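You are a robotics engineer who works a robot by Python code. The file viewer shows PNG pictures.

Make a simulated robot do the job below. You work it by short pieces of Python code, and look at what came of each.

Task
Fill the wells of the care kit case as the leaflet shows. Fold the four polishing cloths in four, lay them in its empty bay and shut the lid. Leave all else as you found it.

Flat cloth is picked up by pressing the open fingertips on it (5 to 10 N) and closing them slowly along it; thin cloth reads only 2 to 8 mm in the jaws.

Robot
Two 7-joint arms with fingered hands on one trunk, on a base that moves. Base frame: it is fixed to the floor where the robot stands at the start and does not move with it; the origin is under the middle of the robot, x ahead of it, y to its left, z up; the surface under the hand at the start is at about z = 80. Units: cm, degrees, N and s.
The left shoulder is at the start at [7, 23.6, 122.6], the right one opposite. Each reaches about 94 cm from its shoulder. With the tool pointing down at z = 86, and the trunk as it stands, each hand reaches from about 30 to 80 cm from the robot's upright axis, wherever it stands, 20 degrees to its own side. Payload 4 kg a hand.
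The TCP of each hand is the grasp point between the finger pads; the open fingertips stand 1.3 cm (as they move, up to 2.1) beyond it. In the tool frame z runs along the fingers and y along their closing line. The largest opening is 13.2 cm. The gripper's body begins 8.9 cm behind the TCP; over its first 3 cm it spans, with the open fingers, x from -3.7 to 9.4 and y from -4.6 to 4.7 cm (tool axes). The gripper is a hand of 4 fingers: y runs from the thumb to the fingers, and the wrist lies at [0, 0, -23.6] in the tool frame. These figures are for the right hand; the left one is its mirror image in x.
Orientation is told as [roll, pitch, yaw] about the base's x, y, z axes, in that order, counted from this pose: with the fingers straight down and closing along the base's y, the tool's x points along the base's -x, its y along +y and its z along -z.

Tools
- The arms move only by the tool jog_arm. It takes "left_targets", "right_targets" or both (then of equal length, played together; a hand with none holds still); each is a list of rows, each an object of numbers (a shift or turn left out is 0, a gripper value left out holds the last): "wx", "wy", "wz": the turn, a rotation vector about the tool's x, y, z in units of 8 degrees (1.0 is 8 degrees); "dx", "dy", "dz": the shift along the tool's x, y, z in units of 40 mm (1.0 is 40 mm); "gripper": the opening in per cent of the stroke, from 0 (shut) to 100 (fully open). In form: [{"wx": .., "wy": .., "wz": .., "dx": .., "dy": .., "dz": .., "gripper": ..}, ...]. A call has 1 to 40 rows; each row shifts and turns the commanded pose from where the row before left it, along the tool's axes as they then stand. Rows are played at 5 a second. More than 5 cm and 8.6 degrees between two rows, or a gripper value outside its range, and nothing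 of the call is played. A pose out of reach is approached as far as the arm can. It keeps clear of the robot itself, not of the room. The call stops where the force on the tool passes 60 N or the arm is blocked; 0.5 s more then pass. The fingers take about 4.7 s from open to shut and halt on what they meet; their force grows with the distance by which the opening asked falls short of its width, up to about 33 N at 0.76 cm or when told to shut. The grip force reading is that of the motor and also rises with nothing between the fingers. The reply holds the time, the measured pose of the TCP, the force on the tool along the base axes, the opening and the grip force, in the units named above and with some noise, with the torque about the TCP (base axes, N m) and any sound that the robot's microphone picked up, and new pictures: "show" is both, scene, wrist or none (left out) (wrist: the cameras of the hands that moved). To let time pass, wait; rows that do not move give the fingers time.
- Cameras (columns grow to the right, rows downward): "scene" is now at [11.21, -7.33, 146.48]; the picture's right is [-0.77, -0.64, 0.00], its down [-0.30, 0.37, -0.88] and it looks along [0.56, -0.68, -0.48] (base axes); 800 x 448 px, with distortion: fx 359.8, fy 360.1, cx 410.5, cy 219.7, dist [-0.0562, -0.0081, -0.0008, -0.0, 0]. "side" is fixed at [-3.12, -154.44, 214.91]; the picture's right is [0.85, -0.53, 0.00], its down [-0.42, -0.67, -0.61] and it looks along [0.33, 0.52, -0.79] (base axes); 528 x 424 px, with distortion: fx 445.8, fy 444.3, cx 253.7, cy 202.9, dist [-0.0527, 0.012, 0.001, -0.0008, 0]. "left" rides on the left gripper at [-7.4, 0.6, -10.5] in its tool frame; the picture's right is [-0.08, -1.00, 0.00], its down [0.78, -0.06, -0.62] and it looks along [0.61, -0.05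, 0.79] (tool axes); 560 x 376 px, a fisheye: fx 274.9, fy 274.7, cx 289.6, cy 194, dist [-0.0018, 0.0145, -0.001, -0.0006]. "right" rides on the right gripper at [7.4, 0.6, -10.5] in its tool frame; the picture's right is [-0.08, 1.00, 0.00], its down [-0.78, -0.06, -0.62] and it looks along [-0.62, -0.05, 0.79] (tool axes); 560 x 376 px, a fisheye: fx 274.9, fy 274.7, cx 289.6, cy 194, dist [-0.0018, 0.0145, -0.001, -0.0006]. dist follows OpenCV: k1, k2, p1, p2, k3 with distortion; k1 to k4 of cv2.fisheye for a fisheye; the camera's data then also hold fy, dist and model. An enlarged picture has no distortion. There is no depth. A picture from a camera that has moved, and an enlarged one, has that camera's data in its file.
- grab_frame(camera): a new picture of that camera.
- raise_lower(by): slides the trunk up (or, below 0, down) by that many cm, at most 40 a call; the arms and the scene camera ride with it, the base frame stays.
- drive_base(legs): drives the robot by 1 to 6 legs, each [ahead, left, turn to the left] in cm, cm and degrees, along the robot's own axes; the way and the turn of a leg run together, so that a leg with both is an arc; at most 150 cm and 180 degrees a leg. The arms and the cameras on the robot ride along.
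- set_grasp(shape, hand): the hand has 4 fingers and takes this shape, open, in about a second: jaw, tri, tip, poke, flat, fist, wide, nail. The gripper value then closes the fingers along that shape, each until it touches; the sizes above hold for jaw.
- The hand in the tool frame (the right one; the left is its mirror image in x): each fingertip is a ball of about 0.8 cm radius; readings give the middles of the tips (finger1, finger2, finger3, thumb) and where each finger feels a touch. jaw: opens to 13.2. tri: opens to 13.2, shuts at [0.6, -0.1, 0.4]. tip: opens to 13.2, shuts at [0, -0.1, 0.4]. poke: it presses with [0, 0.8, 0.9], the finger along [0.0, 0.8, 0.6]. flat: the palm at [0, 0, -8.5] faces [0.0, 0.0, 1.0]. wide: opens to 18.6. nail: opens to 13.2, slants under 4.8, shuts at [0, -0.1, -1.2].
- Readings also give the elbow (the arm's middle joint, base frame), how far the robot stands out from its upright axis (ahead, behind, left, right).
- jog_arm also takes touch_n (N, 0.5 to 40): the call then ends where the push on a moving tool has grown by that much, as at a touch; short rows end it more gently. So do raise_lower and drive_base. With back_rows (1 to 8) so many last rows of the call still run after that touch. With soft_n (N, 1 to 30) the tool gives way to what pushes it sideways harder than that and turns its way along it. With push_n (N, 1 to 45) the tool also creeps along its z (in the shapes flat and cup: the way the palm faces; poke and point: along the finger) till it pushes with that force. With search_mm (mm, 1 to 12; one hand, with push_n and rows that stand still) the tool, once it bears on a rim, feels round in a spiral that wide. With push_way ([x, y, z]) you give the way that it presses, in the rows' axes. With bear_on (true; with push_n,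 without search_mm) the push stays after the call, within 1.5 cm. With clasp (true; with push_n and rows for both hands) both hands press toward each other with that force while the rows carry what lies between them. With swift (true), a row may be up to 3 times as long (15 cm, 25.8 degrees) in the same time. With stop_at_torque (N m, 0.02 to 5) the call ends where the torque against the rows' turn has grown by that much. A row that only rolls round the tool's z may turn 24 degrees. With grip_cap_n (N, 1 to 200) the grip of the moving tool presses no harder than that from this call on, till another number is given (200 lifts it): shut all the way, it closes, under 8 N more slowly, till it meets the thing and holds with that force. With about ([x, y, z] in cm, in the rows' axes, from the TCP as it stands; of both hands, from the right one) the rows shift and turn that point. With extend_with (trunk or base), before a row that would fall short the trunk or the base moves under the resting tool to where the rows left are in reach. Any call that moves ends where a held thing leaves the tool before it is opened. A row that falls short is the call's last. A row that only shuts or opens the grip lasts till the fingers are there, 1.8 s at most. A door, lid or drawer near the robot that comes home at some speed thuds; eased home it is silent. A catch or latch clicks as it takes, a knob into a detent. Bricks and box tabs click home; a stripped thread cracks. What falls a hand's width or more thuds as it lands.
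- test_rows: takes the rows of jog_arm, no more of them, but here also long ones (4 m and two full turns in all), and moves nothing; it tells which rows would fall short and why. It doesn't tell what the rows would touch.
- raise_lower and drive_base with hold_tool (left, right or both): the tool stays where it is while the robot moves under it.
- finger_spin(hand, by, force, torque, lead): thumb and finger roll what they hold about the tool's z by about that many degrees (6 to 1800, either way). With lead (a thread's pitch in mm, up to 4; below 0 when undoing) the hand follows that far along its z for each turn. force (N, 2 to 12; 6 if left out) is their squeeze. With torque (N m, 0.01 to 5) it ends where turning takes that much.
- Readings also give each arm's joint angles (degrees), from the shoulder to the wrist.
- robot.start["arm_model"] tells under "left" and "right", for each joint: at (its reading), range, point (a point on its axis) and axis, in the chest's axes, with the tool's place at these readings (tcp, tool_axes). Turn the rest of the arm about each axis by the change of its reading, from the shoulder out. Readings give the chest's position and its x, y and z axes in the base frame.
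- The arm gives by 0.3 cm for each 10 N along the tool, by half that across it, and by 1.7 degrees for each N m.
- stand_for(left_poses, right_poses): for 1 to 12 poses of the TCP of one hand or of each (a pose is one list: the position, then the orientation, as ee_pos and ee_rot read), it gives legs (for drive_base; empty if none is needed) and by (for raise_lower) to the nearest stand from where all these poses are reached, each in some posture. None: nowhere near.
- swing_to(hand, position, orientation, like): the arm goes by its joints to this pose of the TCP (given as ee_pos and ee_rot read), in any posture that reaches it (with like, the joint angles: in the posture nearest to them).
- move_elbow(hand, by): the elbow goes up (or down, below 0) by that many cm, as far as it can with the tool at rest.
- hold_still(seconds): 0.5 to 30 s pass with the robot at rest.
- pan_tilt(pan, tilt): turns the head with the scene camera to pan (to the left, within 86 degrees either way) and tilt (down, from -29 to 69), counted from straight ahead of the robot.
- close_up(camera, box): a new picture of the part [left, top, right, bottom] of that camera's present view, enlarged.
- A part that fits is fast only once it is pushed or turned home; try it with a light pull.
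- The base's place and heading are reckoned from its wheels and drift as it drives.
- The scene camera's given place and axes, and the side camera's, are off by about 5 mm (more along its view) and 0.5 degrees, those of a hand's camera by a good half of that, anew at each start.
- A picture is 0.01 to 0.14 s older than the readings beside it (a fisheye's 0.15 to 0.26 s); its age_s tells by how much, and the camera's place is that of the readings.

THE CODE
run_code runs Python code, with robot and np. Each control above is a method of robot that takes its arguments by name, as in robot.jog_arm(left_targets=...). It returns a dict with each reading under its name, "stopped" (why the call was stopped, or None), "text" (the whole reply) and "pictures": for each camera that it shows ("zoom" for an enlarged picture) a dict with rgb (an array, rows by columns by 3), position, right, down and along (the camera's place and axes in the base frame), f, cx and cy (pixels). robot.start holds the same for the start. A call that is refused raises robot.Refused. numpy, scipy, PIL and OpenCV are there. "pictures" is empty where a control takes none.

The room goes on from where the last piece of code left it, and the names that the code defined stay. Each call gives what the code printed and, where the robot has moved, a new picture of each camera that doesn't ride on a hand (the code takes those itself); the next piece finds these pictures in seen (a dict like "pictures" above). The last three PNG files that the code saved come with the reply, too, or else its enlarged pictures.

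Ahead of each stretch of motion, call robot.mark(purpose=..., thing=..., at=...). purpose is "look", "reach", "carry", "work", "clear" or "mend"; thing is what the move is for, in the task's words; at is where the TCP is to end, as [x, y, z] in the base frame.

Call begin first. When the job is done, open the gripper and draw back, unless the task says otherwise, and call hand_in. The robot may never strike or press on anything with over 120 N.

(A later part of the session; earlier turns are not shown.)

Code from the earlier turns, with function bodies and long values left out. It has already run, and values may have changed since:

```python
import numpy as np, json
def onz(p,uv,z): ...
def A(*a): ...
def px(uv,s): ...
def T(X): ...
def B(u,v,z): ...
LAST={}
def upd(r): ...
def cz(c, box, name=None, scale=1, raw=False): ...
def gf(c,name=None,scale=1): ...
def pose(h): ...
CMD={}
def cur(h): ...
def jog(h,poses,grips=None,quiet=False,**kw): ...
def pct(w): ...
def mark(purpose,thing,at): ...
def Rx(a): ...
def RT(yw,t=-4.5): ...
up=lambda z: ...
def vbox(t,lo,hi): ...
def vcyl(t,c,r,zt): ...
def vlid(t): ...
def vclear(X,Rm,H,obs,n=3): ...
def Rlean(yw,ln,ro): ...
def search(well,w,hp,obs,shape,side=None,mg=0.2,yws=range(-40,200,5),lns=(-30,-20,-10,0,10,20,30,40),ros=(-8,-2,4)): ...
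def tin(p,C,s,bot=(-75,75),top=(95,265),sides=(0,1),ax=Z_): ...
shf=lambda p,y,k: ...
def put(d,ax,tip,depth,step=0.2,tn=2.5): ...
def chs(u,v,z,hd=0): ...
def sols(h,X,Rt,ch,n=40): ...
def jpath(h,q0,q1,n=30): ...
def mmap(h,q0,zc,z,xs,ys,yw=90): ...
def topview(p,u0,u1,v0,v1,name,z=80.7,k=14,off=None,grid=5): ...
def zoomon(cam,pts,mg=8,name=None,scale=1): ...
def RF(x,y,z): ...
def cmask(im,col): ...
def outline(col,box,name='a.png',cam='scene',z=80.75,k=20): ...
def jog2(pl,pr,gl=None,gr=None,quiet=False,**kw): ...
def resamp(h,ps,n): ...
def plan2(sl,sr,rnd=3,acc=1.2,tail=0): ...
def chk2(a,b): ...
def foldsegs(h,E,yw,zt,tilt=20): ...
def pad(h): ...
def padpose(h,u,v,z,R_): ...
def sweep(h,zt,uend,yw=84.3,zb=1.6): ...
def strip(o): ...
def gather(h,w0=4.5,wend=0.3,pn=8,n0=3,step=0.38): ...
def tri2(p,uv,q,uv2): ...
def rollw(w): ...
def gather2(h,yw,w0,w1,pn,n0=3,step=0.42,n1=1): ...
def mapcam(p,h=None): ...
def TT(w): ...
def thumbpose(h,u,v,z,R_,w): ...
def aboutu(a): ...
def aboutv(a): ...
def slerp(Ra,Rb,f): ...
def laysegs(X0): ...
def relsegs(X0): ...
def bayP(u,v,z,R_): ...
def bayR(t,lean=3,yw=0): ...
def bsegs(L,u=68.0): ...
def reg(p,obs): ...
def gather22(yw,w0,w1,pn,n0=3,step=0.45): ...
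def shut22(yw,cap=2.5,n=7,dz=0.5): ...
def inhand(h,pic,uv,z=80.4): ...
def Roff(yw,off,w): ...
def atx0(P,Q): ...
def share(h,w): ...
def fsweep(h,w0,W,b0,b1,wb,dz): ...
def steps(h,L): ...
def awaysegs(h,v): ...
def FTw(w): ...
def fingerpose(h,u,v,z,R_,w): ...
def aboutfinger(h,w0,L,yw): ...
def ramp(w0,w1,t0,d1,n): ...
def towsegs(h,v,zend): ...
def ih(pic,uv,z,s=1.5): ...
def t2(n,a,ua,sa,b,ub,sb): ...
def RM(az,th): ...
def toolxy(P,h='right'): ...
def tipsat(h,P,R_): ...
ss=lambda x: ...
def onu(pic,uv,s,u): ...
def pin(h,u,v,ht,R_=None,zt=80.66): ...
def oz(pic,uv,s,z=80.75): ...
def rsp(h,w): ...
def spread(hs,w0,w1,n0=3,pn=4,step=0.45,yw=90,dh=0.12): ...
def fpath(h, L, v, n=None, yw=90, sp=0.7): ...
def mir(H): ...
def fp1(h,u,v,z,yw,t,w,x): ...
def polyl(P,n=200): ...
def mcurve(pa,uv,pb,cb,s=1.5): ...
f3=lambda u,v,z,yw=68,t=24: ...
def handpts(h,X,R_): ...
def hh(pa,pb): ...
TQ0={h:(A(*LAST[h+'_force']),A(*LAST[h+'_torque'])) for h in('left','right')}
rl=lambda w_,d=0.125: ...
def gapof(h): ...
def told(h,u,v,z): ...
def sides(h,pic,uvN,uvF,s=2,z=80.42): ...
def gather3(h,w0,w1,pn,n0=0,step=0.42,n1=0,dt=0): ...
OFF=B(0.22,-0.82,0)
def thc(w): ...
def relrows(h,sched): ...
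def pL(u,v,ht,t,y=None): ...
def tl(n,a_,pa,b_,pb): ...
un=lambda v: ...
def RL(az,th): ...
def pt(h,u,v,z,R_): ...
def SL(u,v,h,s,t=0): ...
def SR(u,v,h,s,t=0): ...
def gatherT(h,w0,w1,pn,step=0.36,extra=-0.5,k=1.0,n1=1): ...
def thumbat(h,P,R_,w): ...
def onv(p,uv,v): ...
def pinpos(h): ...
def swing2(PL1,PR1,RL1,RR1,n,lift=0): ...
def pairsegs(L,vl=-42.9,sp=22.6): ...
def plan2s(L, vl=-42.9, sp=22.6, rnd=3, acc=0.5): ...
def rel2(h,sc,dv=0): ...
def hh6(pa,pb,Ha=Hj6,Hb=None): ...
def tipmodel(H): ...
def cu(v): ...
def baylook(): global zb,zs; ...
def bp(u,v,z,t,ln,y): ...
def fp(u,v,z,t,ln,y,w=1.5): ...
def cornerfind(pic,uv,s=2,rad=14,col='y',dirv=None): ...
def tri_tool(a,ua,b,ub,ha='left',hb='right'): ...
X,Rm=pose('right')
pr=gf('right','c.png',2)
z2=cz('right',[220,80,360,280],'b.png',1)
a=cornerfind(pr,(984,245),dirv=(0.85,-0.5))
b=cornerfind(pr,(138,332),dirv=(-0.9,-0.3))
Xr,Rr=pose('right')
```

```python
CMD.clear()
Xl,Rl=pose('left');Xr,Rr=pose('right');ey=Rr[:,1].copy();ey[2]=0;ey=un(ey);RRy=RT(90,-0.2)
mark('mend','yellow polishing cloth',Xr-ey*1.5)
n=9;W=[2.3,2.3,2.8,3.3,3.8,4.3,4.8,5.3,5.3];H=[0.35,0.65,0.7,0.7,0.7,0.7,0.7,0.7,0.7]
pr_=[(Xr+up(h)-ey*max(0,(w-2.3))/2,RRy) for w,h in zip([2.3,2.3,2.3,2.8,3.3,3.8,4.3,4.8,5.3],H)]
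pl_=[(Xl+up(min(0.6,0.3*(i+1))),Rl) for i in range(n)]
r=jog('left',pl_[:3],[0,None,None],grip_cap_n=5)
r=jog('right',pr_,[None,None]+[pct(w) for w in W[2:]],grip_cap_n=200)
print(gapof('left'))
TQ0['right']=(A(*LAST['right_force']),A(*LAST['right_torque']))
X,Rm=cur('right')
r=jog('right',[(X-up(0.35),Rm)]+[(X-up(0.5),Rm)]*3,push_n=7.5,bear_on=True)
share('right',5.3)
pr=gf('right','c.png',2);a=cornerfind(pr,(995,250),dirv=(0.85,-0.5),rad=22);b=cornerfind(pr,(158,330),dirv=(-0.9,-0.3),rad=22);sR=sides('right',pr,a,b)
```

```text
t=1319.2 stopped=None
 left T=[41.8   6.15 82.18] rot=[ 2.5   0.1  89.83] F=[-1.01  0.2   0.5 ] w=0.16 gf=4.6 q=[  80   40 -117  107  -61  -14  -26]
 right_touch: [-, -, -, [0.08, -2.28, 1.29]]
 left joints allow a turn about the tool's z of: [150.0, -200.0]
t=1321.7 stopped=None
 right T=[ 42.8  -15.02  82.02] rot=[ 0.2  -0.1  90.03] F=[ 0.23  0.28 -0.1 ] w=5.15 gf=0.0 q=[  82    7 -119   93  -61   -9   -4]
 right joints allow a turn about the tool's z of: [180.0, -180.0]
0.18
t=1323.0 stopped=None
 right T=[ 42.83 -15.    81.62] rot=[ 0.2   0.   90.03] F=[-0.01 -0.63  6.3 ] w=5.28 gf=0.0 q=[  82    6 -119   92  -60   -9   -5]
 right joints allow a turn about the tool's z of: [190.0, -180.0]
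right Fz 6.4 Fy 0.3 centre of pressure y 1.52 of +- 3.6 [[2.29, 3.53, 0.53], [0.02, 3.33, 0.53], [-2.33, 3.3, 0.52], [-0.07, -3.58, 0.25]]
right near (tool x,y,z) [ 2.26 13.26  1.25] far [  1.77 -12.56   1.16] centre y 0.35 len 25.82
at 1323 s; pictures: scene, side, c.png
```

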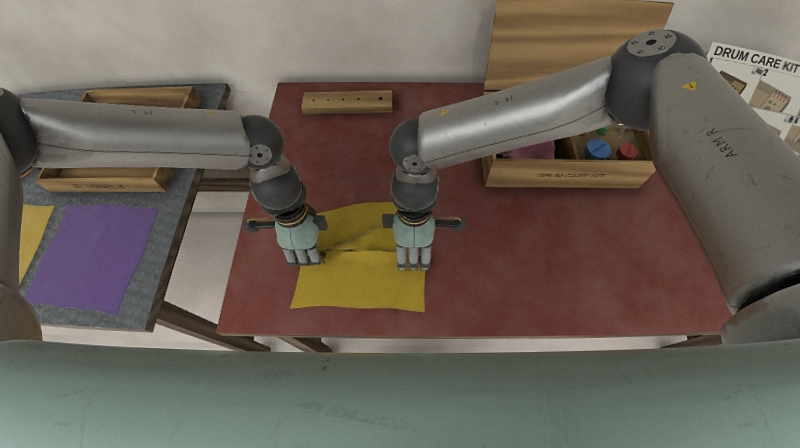

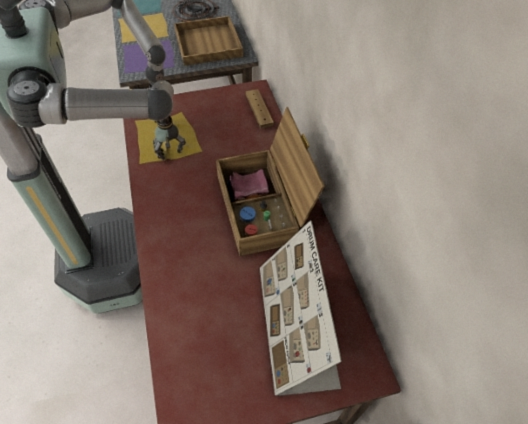

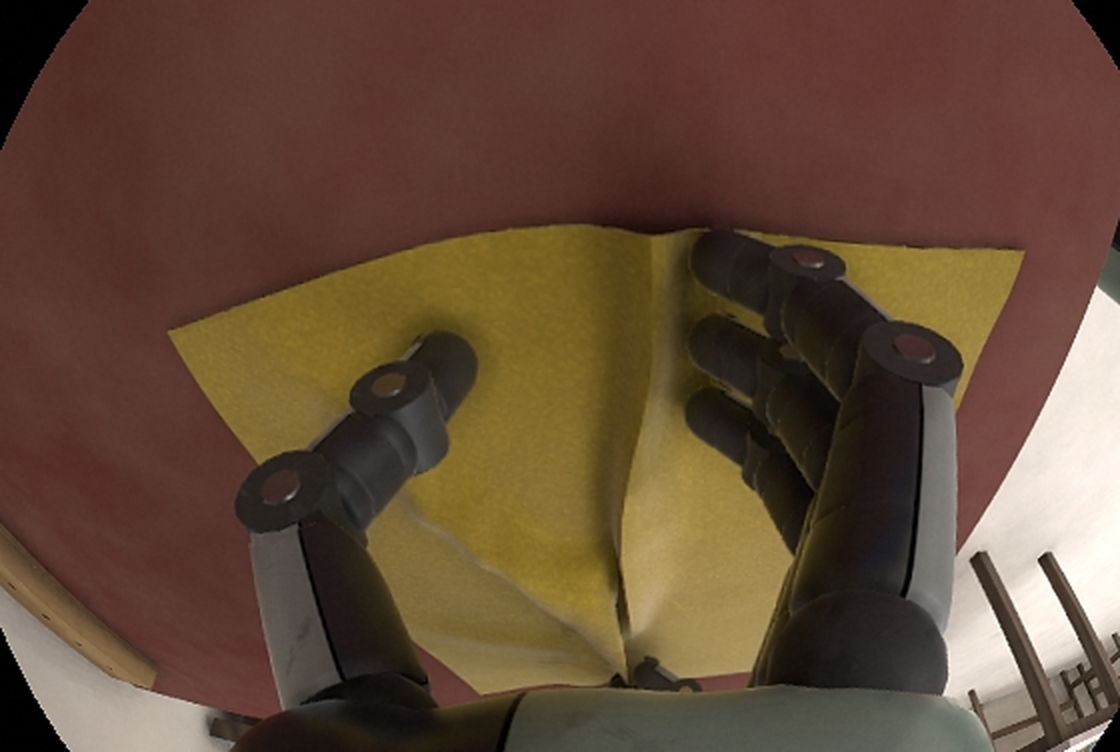

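```python
CMD.pop('right',None)
mark('work','yellow polishing cloth',pose('right')[0])
r=gather3('right',5.3,2.5,8,n0=1,step=0.36,n1=0,dt=-0.45)
share('right',2.5)
pr=gf('right','c.png',2);a=cornerfind(pr,(1000,245),dirv=(0.85,-0.5),rad=24);b=cornerfind(pr,(178,325),dirv=(-0.9,-0.3),rad=24);sR=sides('right',pr,a,b)
Xr,Rr=pose('right')
z2=cz('right',[220,80,360,280],'a.png',1)
z3=zoomon('side',[Xr+B(-8,8,-1),Xr+B(8,8,-1),Xr+B(-8,-6,-1),Xr+B(8,-6,3),Xr+up(5)],mg=2,name='b.png',scale=2)
```

```text
t=1325.3 stopped=None
 right T=[ 42.71 -15.02  81.37] rot=[ 1.4  -0.1  89.93] F=[-0.6  -0.09  3.3 ] w=1.86 gf=0.0 q=[  81    6 -119   91  -60   -8   -6]
 right joints allow a turn about the tool's z of: [190.0, -180.0]
[[2.28, 1.24, 0.33], [0.02, 1.36, 0.38], [-2.28, 1.37, 0.26], [-0.05, -0.75, -0.22]]
right Fz 3.4 Fy 0.9 centre of pressure y 1.95 of +- 2.2 [[2.28, 1.24, 0.33], [0.02, 1.36, 0.38], [-2.28, 1.37, 0.26], [-0.05, -0.75, -0.22]]
right near (tool x,y,z) [ 3.22 10.73  1.21] far [  1.83 -12.62   0.64] centre y -0.94 len 23.4
at 1326 s; pictures: scene, side, c.png, a.png, b.png
```

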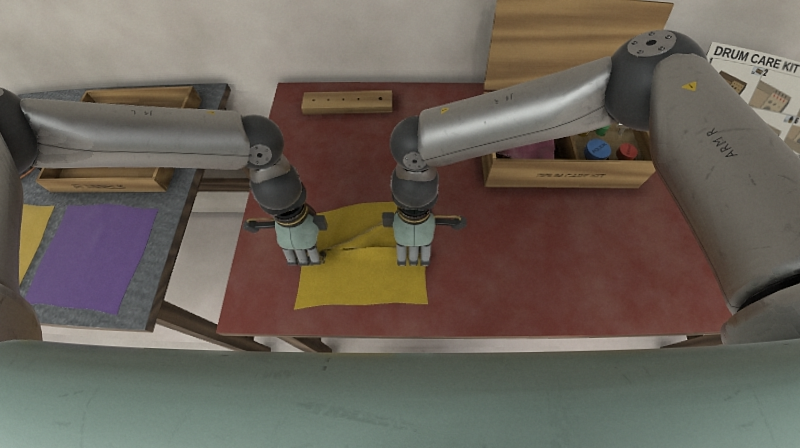

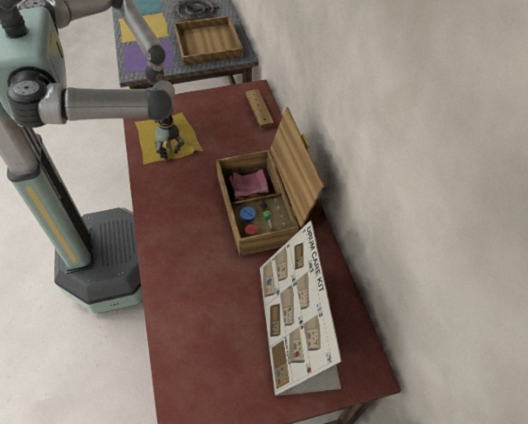

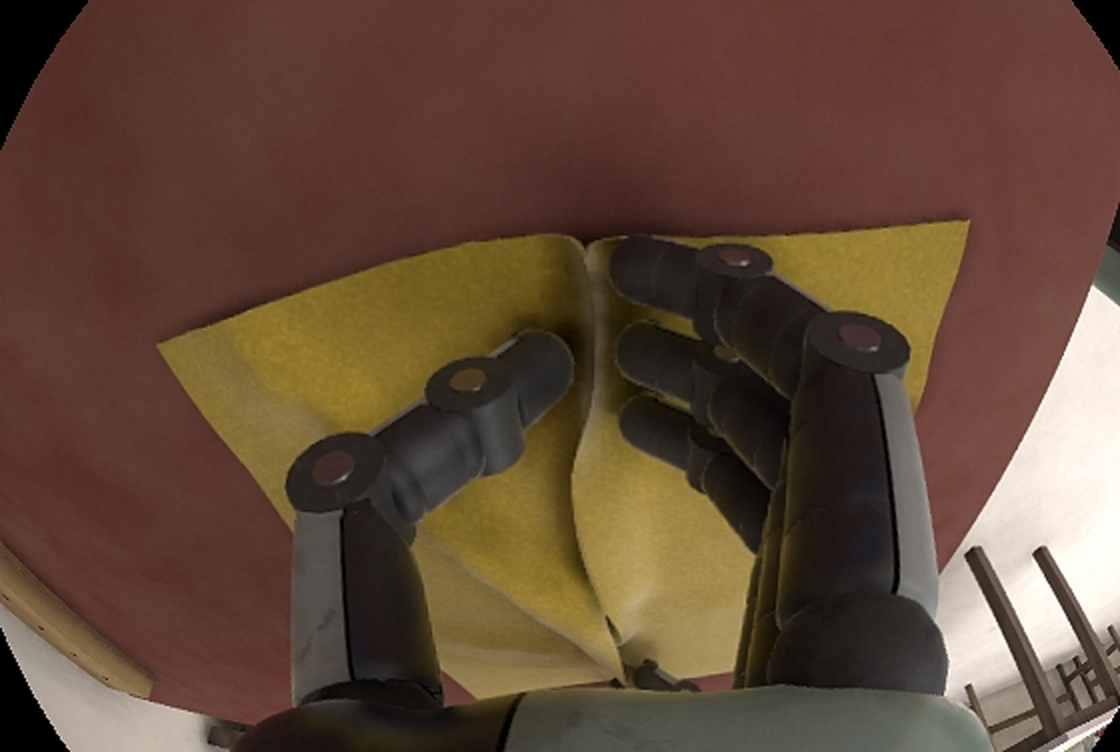

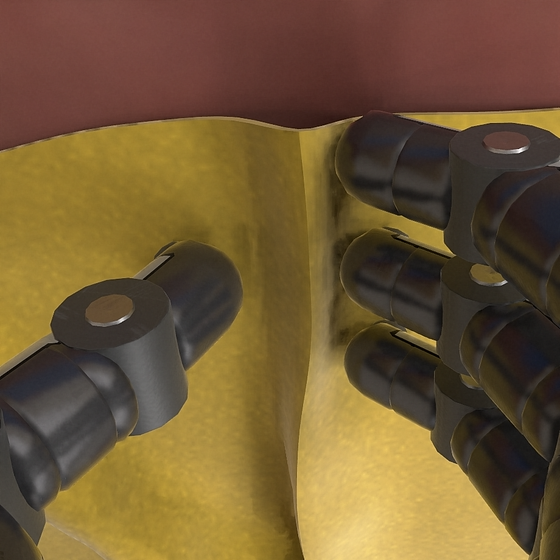

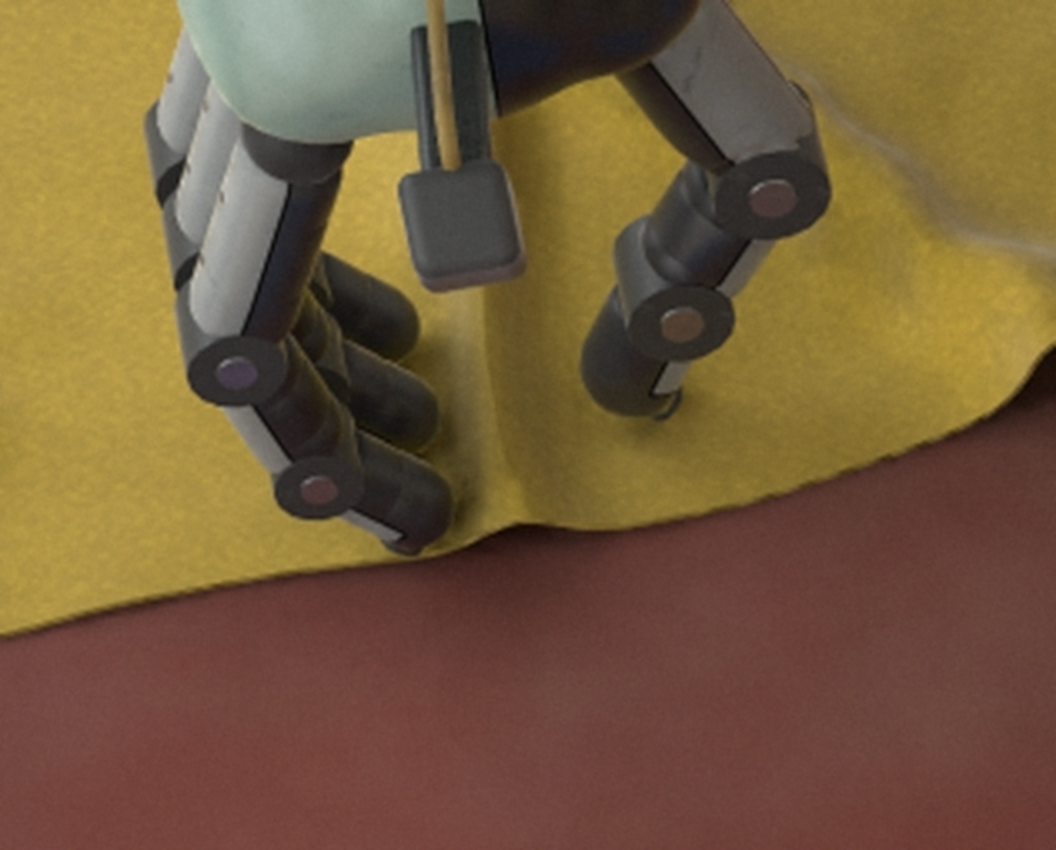

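```python
upd(robot.hold_still(seconds=0.5));print(T(pose('right')[0]),LAST['right_width'],LAST['right_force']);share('right',2.5)
pr=gf('right','c.png',2);a=cornerfind(pr,(975,225),dirv=(0.85,-0.5),rad=24);b=cornerfind(pr,(160,340),dirv=(-0.9,-0.3),rad=24);sR=sides('right',pr,a,b)
z=zoomon('scene',[B(25,13,80.7)+OFF,B(57,13,80.7)+OFF,B(25,-20,80.7)+OFF,B(57,-20,80.7)+OFF],mg=6,name='a.png')
z3=zoomon('side',[B(27,11,80.7)+OFF,B(56,11,80.7)+OFF,B(27,-20,80.7)+OFF,B(56,-20,80.7)+OFF],mg=3,name='b.png',scale=2)
```

```text
[ 42.79 -14.99  81.66] 2.75 [-0.7, 0.2, 11.2]
right Fz 11.3 Fy 1.2 centre of pressure y -0.33 of +- 2.2 [[2.36, 2.34, 0.6], [-0.08, 2.31, 0.58], [-2.28, 2.33, 0.69], [0.04, -2.32, 0.24]]
right near (tool x,y,z) [ 2.99 11.77  1.49] far [  0.75 -12.69   0.97] centre y -0.46 len 24.57
at 1326 s; pictures: scene, side, c.png, a.png, b.png
```

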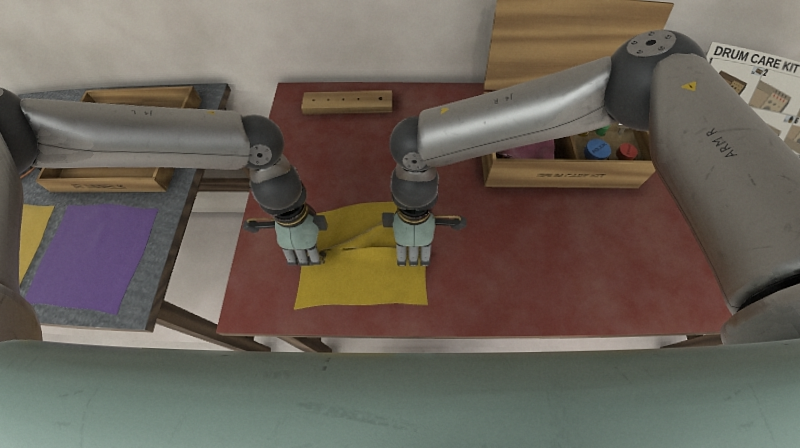

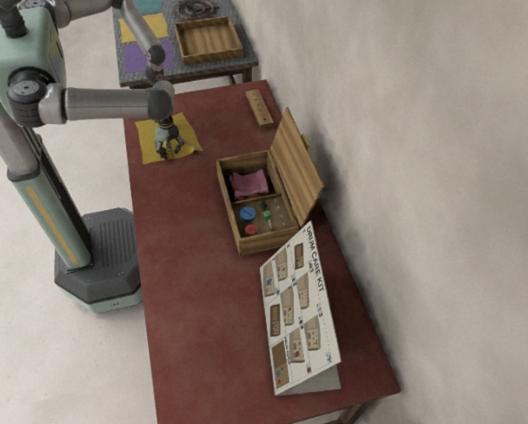

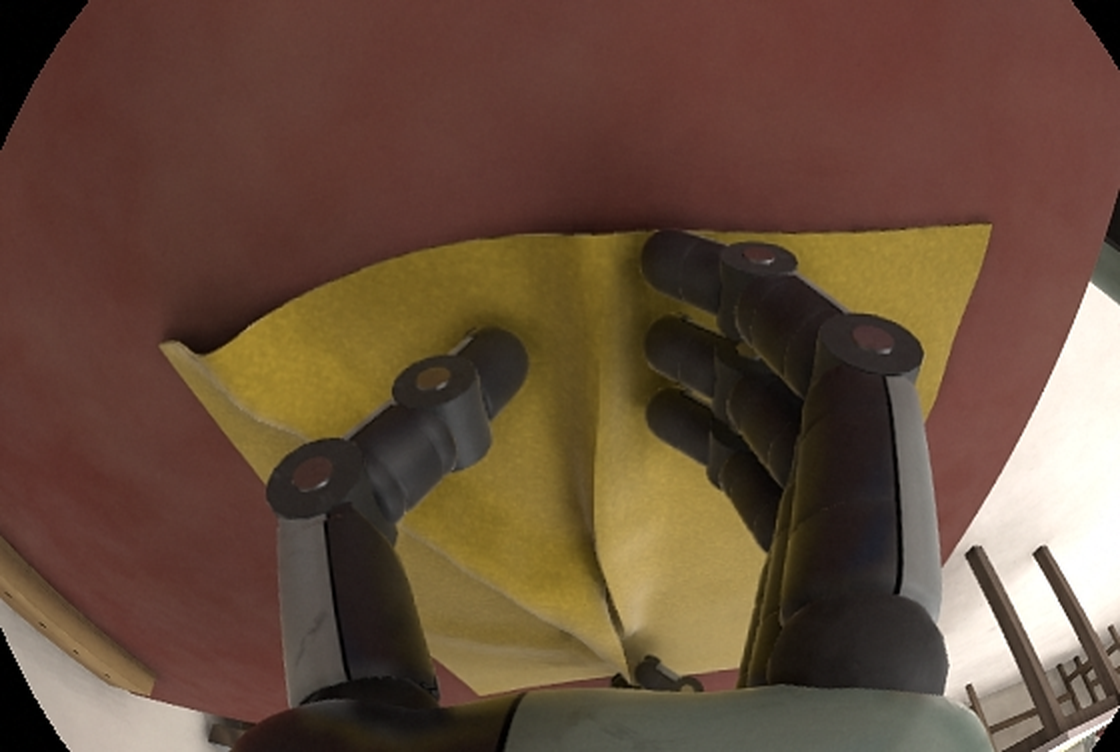

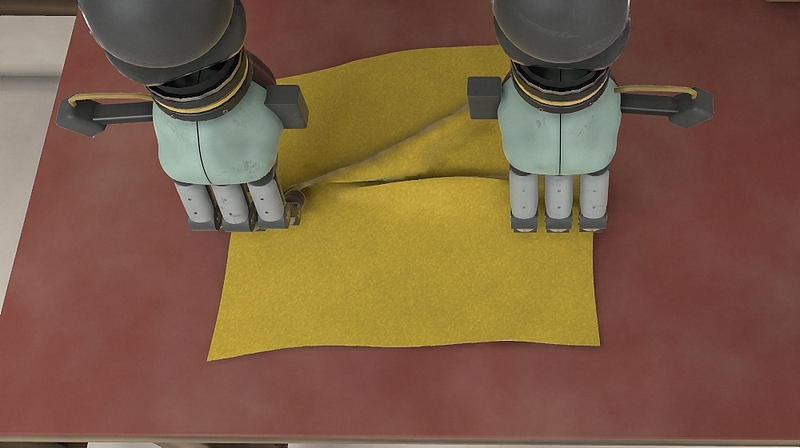

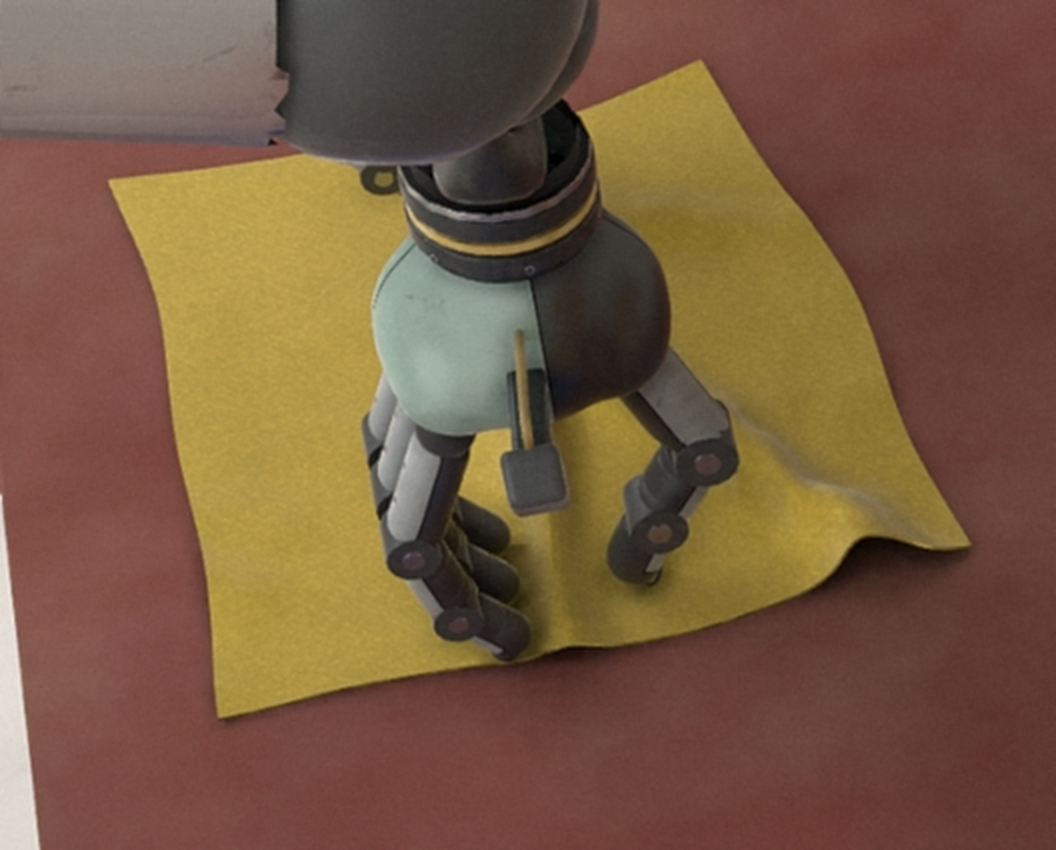

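```python
CMD.pop('right',None)
Xr,Rr=pose('right');ey=Rr[:,1].copy();ey[2]=0;ey=un(ey);RRy=RT(90,-0.8)
Xn=Xr-ey*1.35;Xn[2]=82.35
mark('mend','yellow polishing cloth',Xn-up(.7))
ps=[(Xr+up(0.4),Rr),(Xr+up(0.75),Rr)]+[((Xr+up(0.75))*(1-f)+Xn*f,RRy) for f in (0.3,0.7,1,1)]
r=jog('right',ps,[None,None,pct(3.6),None,None,None],grip_cap_n=200)
TQ0['right']=(A(*LAST['right_force']),A(*LAST['right_torque']))
X,Rm=pose('right');CMD.pop('right',None);dz=X[2]-81.75
r=jog('right',[(X-up(dz*0.7),Rm)]+[(X-up(dz),Rm)]*3,push_n=7,bear_on=True)
share('right',3.6)
pr=gf('right','c.png',2);a=cornerfind(pr,(1010,228),dirv=(0.85,-0.5),rad=24);b=cornerfind(pr,(190,340),dirv=(-0.9,-0.3),rad=24);sR=sides('right',pr,a,b)
Xr,Rr=pose('right')
z3=zoomon('side',[Xr+B(-14,8,-1),Xr+B(14,8,-1),Xr+B(-14,-6,-1),Xr+B(14,-6,3),Xr+up(5)],mg=2,name='b.png',scale=2)
```

```text
t=1328.0 stopped=None
 right T=[ 44.11 -15.06  81.92] rot=[ 0.9   0.   89.93] F=[ 0.38 -0.2  -0.3 ] w=3.58 gf=0.0 q=[  82    6 -118   90  -61   -7   -7]
 right joints allow a turn about the tool's z of: [190.0, -180.0]
t=1329.3 stopped=None
 right T=[ 44.16 -15.01  81.64] rot=[ 0.5   0.   89.93] F=[ 0.25 -0.45  7.1 ] w=3.65 gf=0.0 q=[  82    6 -119   90  -60   -8   -7]
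 right joints allow a turn about the tool's z of: [190.0, -180.0]
right Fz 7.4 Fy 0.2 centre of pressure y -2.93 of +- 2.8 [[2.31, 2.59, 0.44], [0.03, 2.57, 0.44], [-2.27, 2.58, 0.42], [-0.03, -2.67, 0.34]]
right near (tool x,y,z) [ 2.93 13.34  1.34] far [  0.8  -11.42   1.12] centre y 0.96 len 24.85
at 1329 s; pictures: scene, side, c.png, b.png
```

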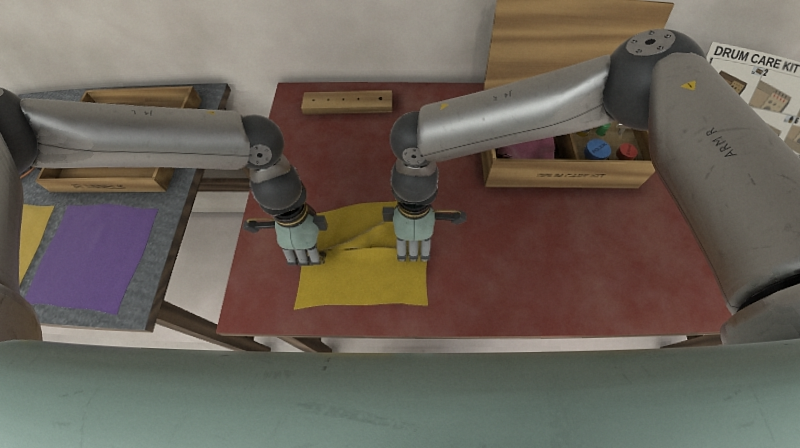

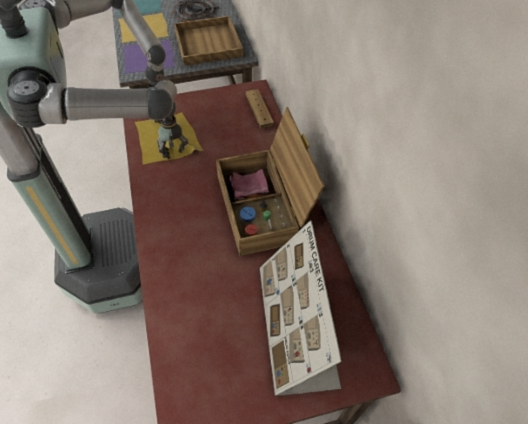

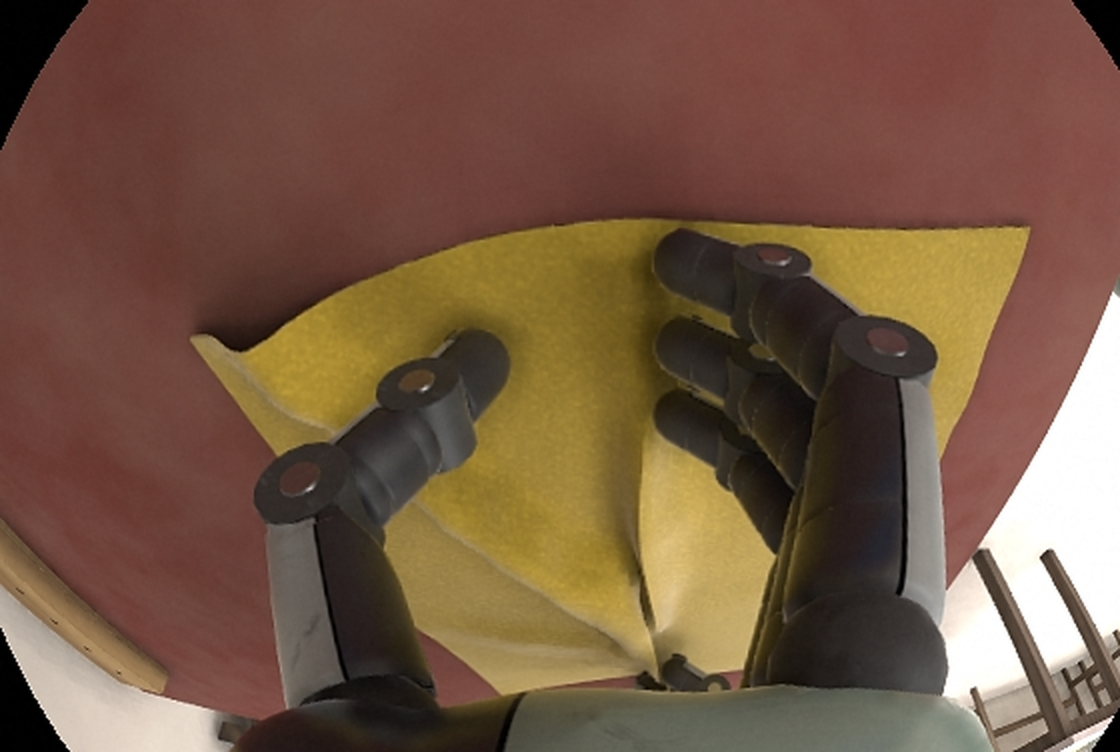

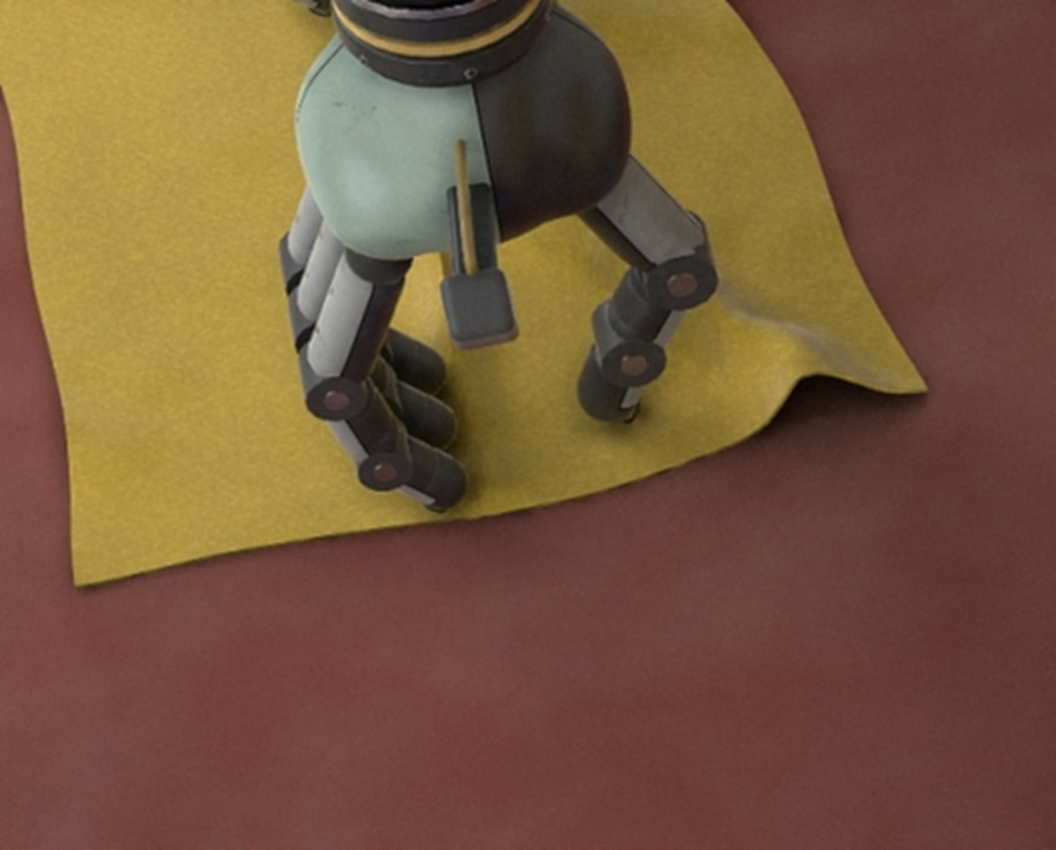

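```python
def gatherK(h,w0,w1,pn,k,dt,extra,step=0.34,n0=2,n1=1):
    CMD.pop(h,None);X,Rm=cur(h);ey=Rm[:,1].copy();ey[2]=0;ey=un(ey);n=int(np.ceil((w0-w1)/step));W=list(np.linspace(w0,w1,n+1)[1:])
    f=lambda w:(X-ey*k*(w0-w)/2,Rm@Rx(dt+rollw(w)-rollw(w0)+extra*(w0-w)/(w0-w1)))
    r=jog(h,[f(w0)]*n0+[f(w) for w in W]+[f(w1)]*n1,[None]*n0+[pct(w) for w in W]+[None]*n1,push_n=pn,grip_cap_n=200);print(LAST[h+'_fingertips'],gapof(h));return r
mark('work','yellow polishing cloth',pose('right')[0])
r=gatherK('right',3.6,0.6,8.5,0.5,0.55,-0.3)
Xr,Rr=pose('right')
pr=gf('right','c.png',2)
z2=cz('right',[220,80,360,280],'a.png',1)
z3=zoomon('side',[Xr+B(-14,8,-1),Xr+B(14,8,-1),Xr+B(-14,-6,-1),Xr+B(14,-6,3),Xr+up(5)],mg=2,name='b.png',scale=2)
```

```text
t=1332.2 stopped=None
 right T=[ 44.83 -15.02  81.42] rot=[ 2.5  -0.3  90.03] F=[-0.58 -0.5   8.7 ] w=0.42 gf=5.9 q=[  81    6 -118   86  -60   -4  -10]
 right joints allow a turn about the tool's z of: [190.0, -180.0]
[[2.31, 0.54, 0.34], [-0.01, 1.03, 0.4], [-2.19, 0.48, 0.37], [0.01, -0.27, 0.02]] -0.25
at 1332 s; pictures: scene, side, c.png, a.png, b.png
```

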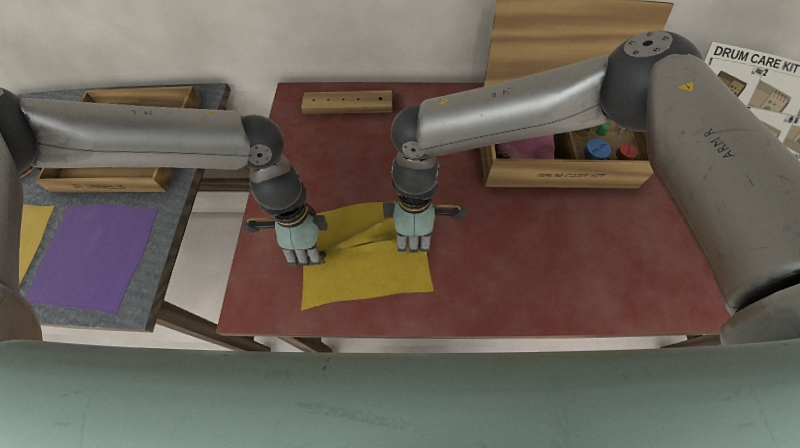

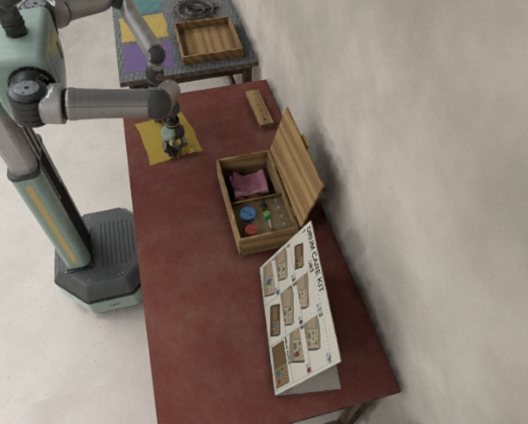

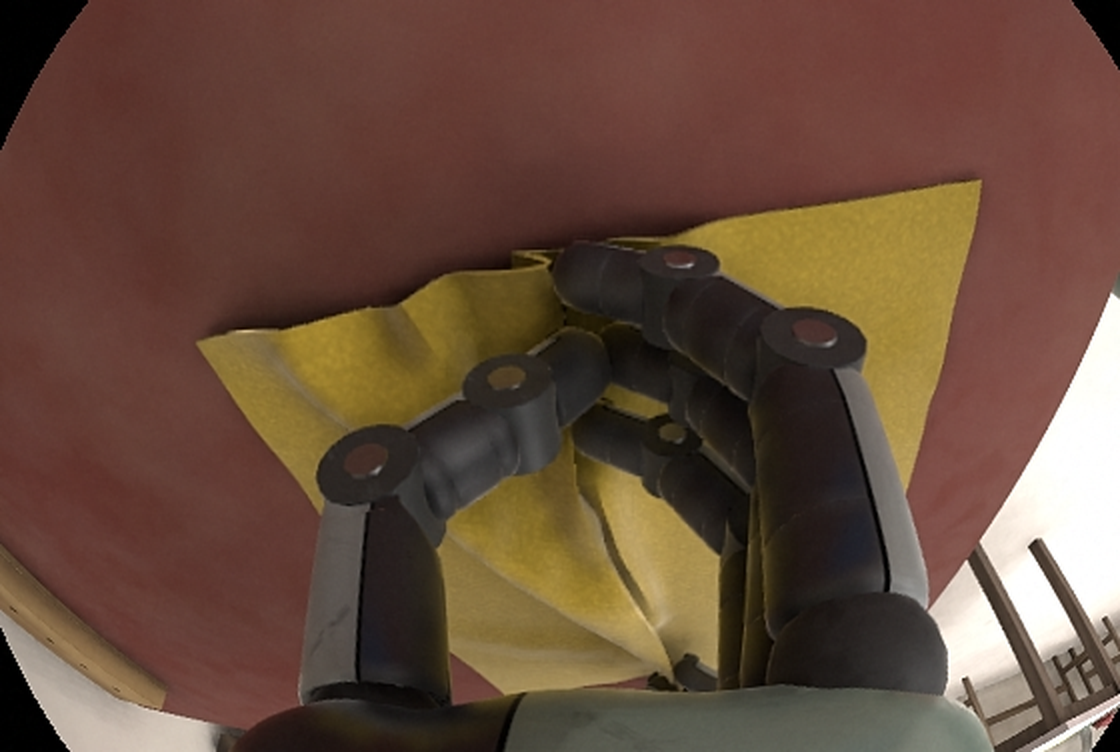

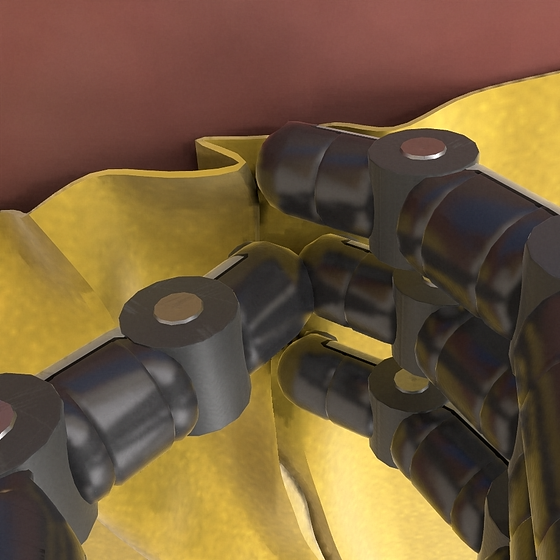

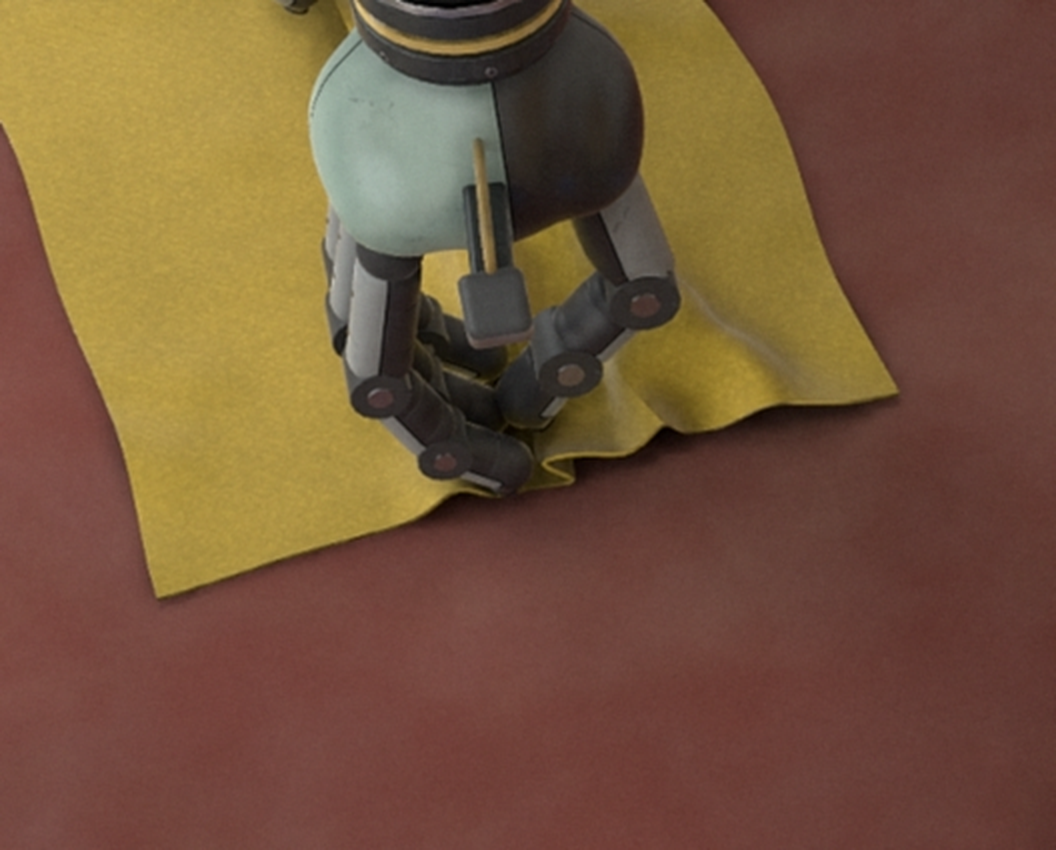

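```python
CMD.pop('right',None)
X,Rm=pose('right');ey=Rm[:,1].copy();ey[2]=0;ey=un(ey)
mark('mend','yellow polishing cloth',X-ey*0.5)
W=[0.6,1.1,1.6,2.1,2.6,3.1,3.6,3.6];Ts=[2,5,6,6,6,6,6,6]
ps=[];
for w,t in zip(W,Ts):
    R_=RT(90,t);yf=(w+1.7)/2
    F=X+Rm@A(0,1.0,0.5)+ey*(1.2*(w-0.6)/3.0)+up(0.1)
    ps.append((F-R_@A(0,yf,0.5),R_))
r=jog('right',ps,[None]+[pct(w) for w in W[1:]],push_n=4,grip_cap_n=200)
print(LAST['right_fingertips'])
Xr,Rr=pose('right')
pr=gf('right','c.png',2)
z2=cz('right',[220,80,360,280],'a.png',1)
z3=zoomon('side',[Xr+B(-14,8,-1),Xr+B(14,8,-1),Xr+B(-14,-6,-1),Xr+B(14,-6,3),Xr+up(5)],mg=2,name='b.png',scale=2)
```

```text
t=1335.0 stopped=None
 right T=[ 45.12 -14.96  81.95] rot=[-5.6   0.1  90.23] F=[ 0.12 -0.38  7.3 ] w=3.94 gf=0.0 q=[  82    6 -119   93  -60  -15   -4]
 right joints allow a turn about the tool's z of: [190.0, -180.0]
[[2.26, 3.04, 0.51], [0.0, 2.96, 0.67], [-2.33, 2.99, 0.64], [-0.05, -2.71, 0.38]]
at 1335 s; pictures: scene, side, c.png, a.png, b.png
```

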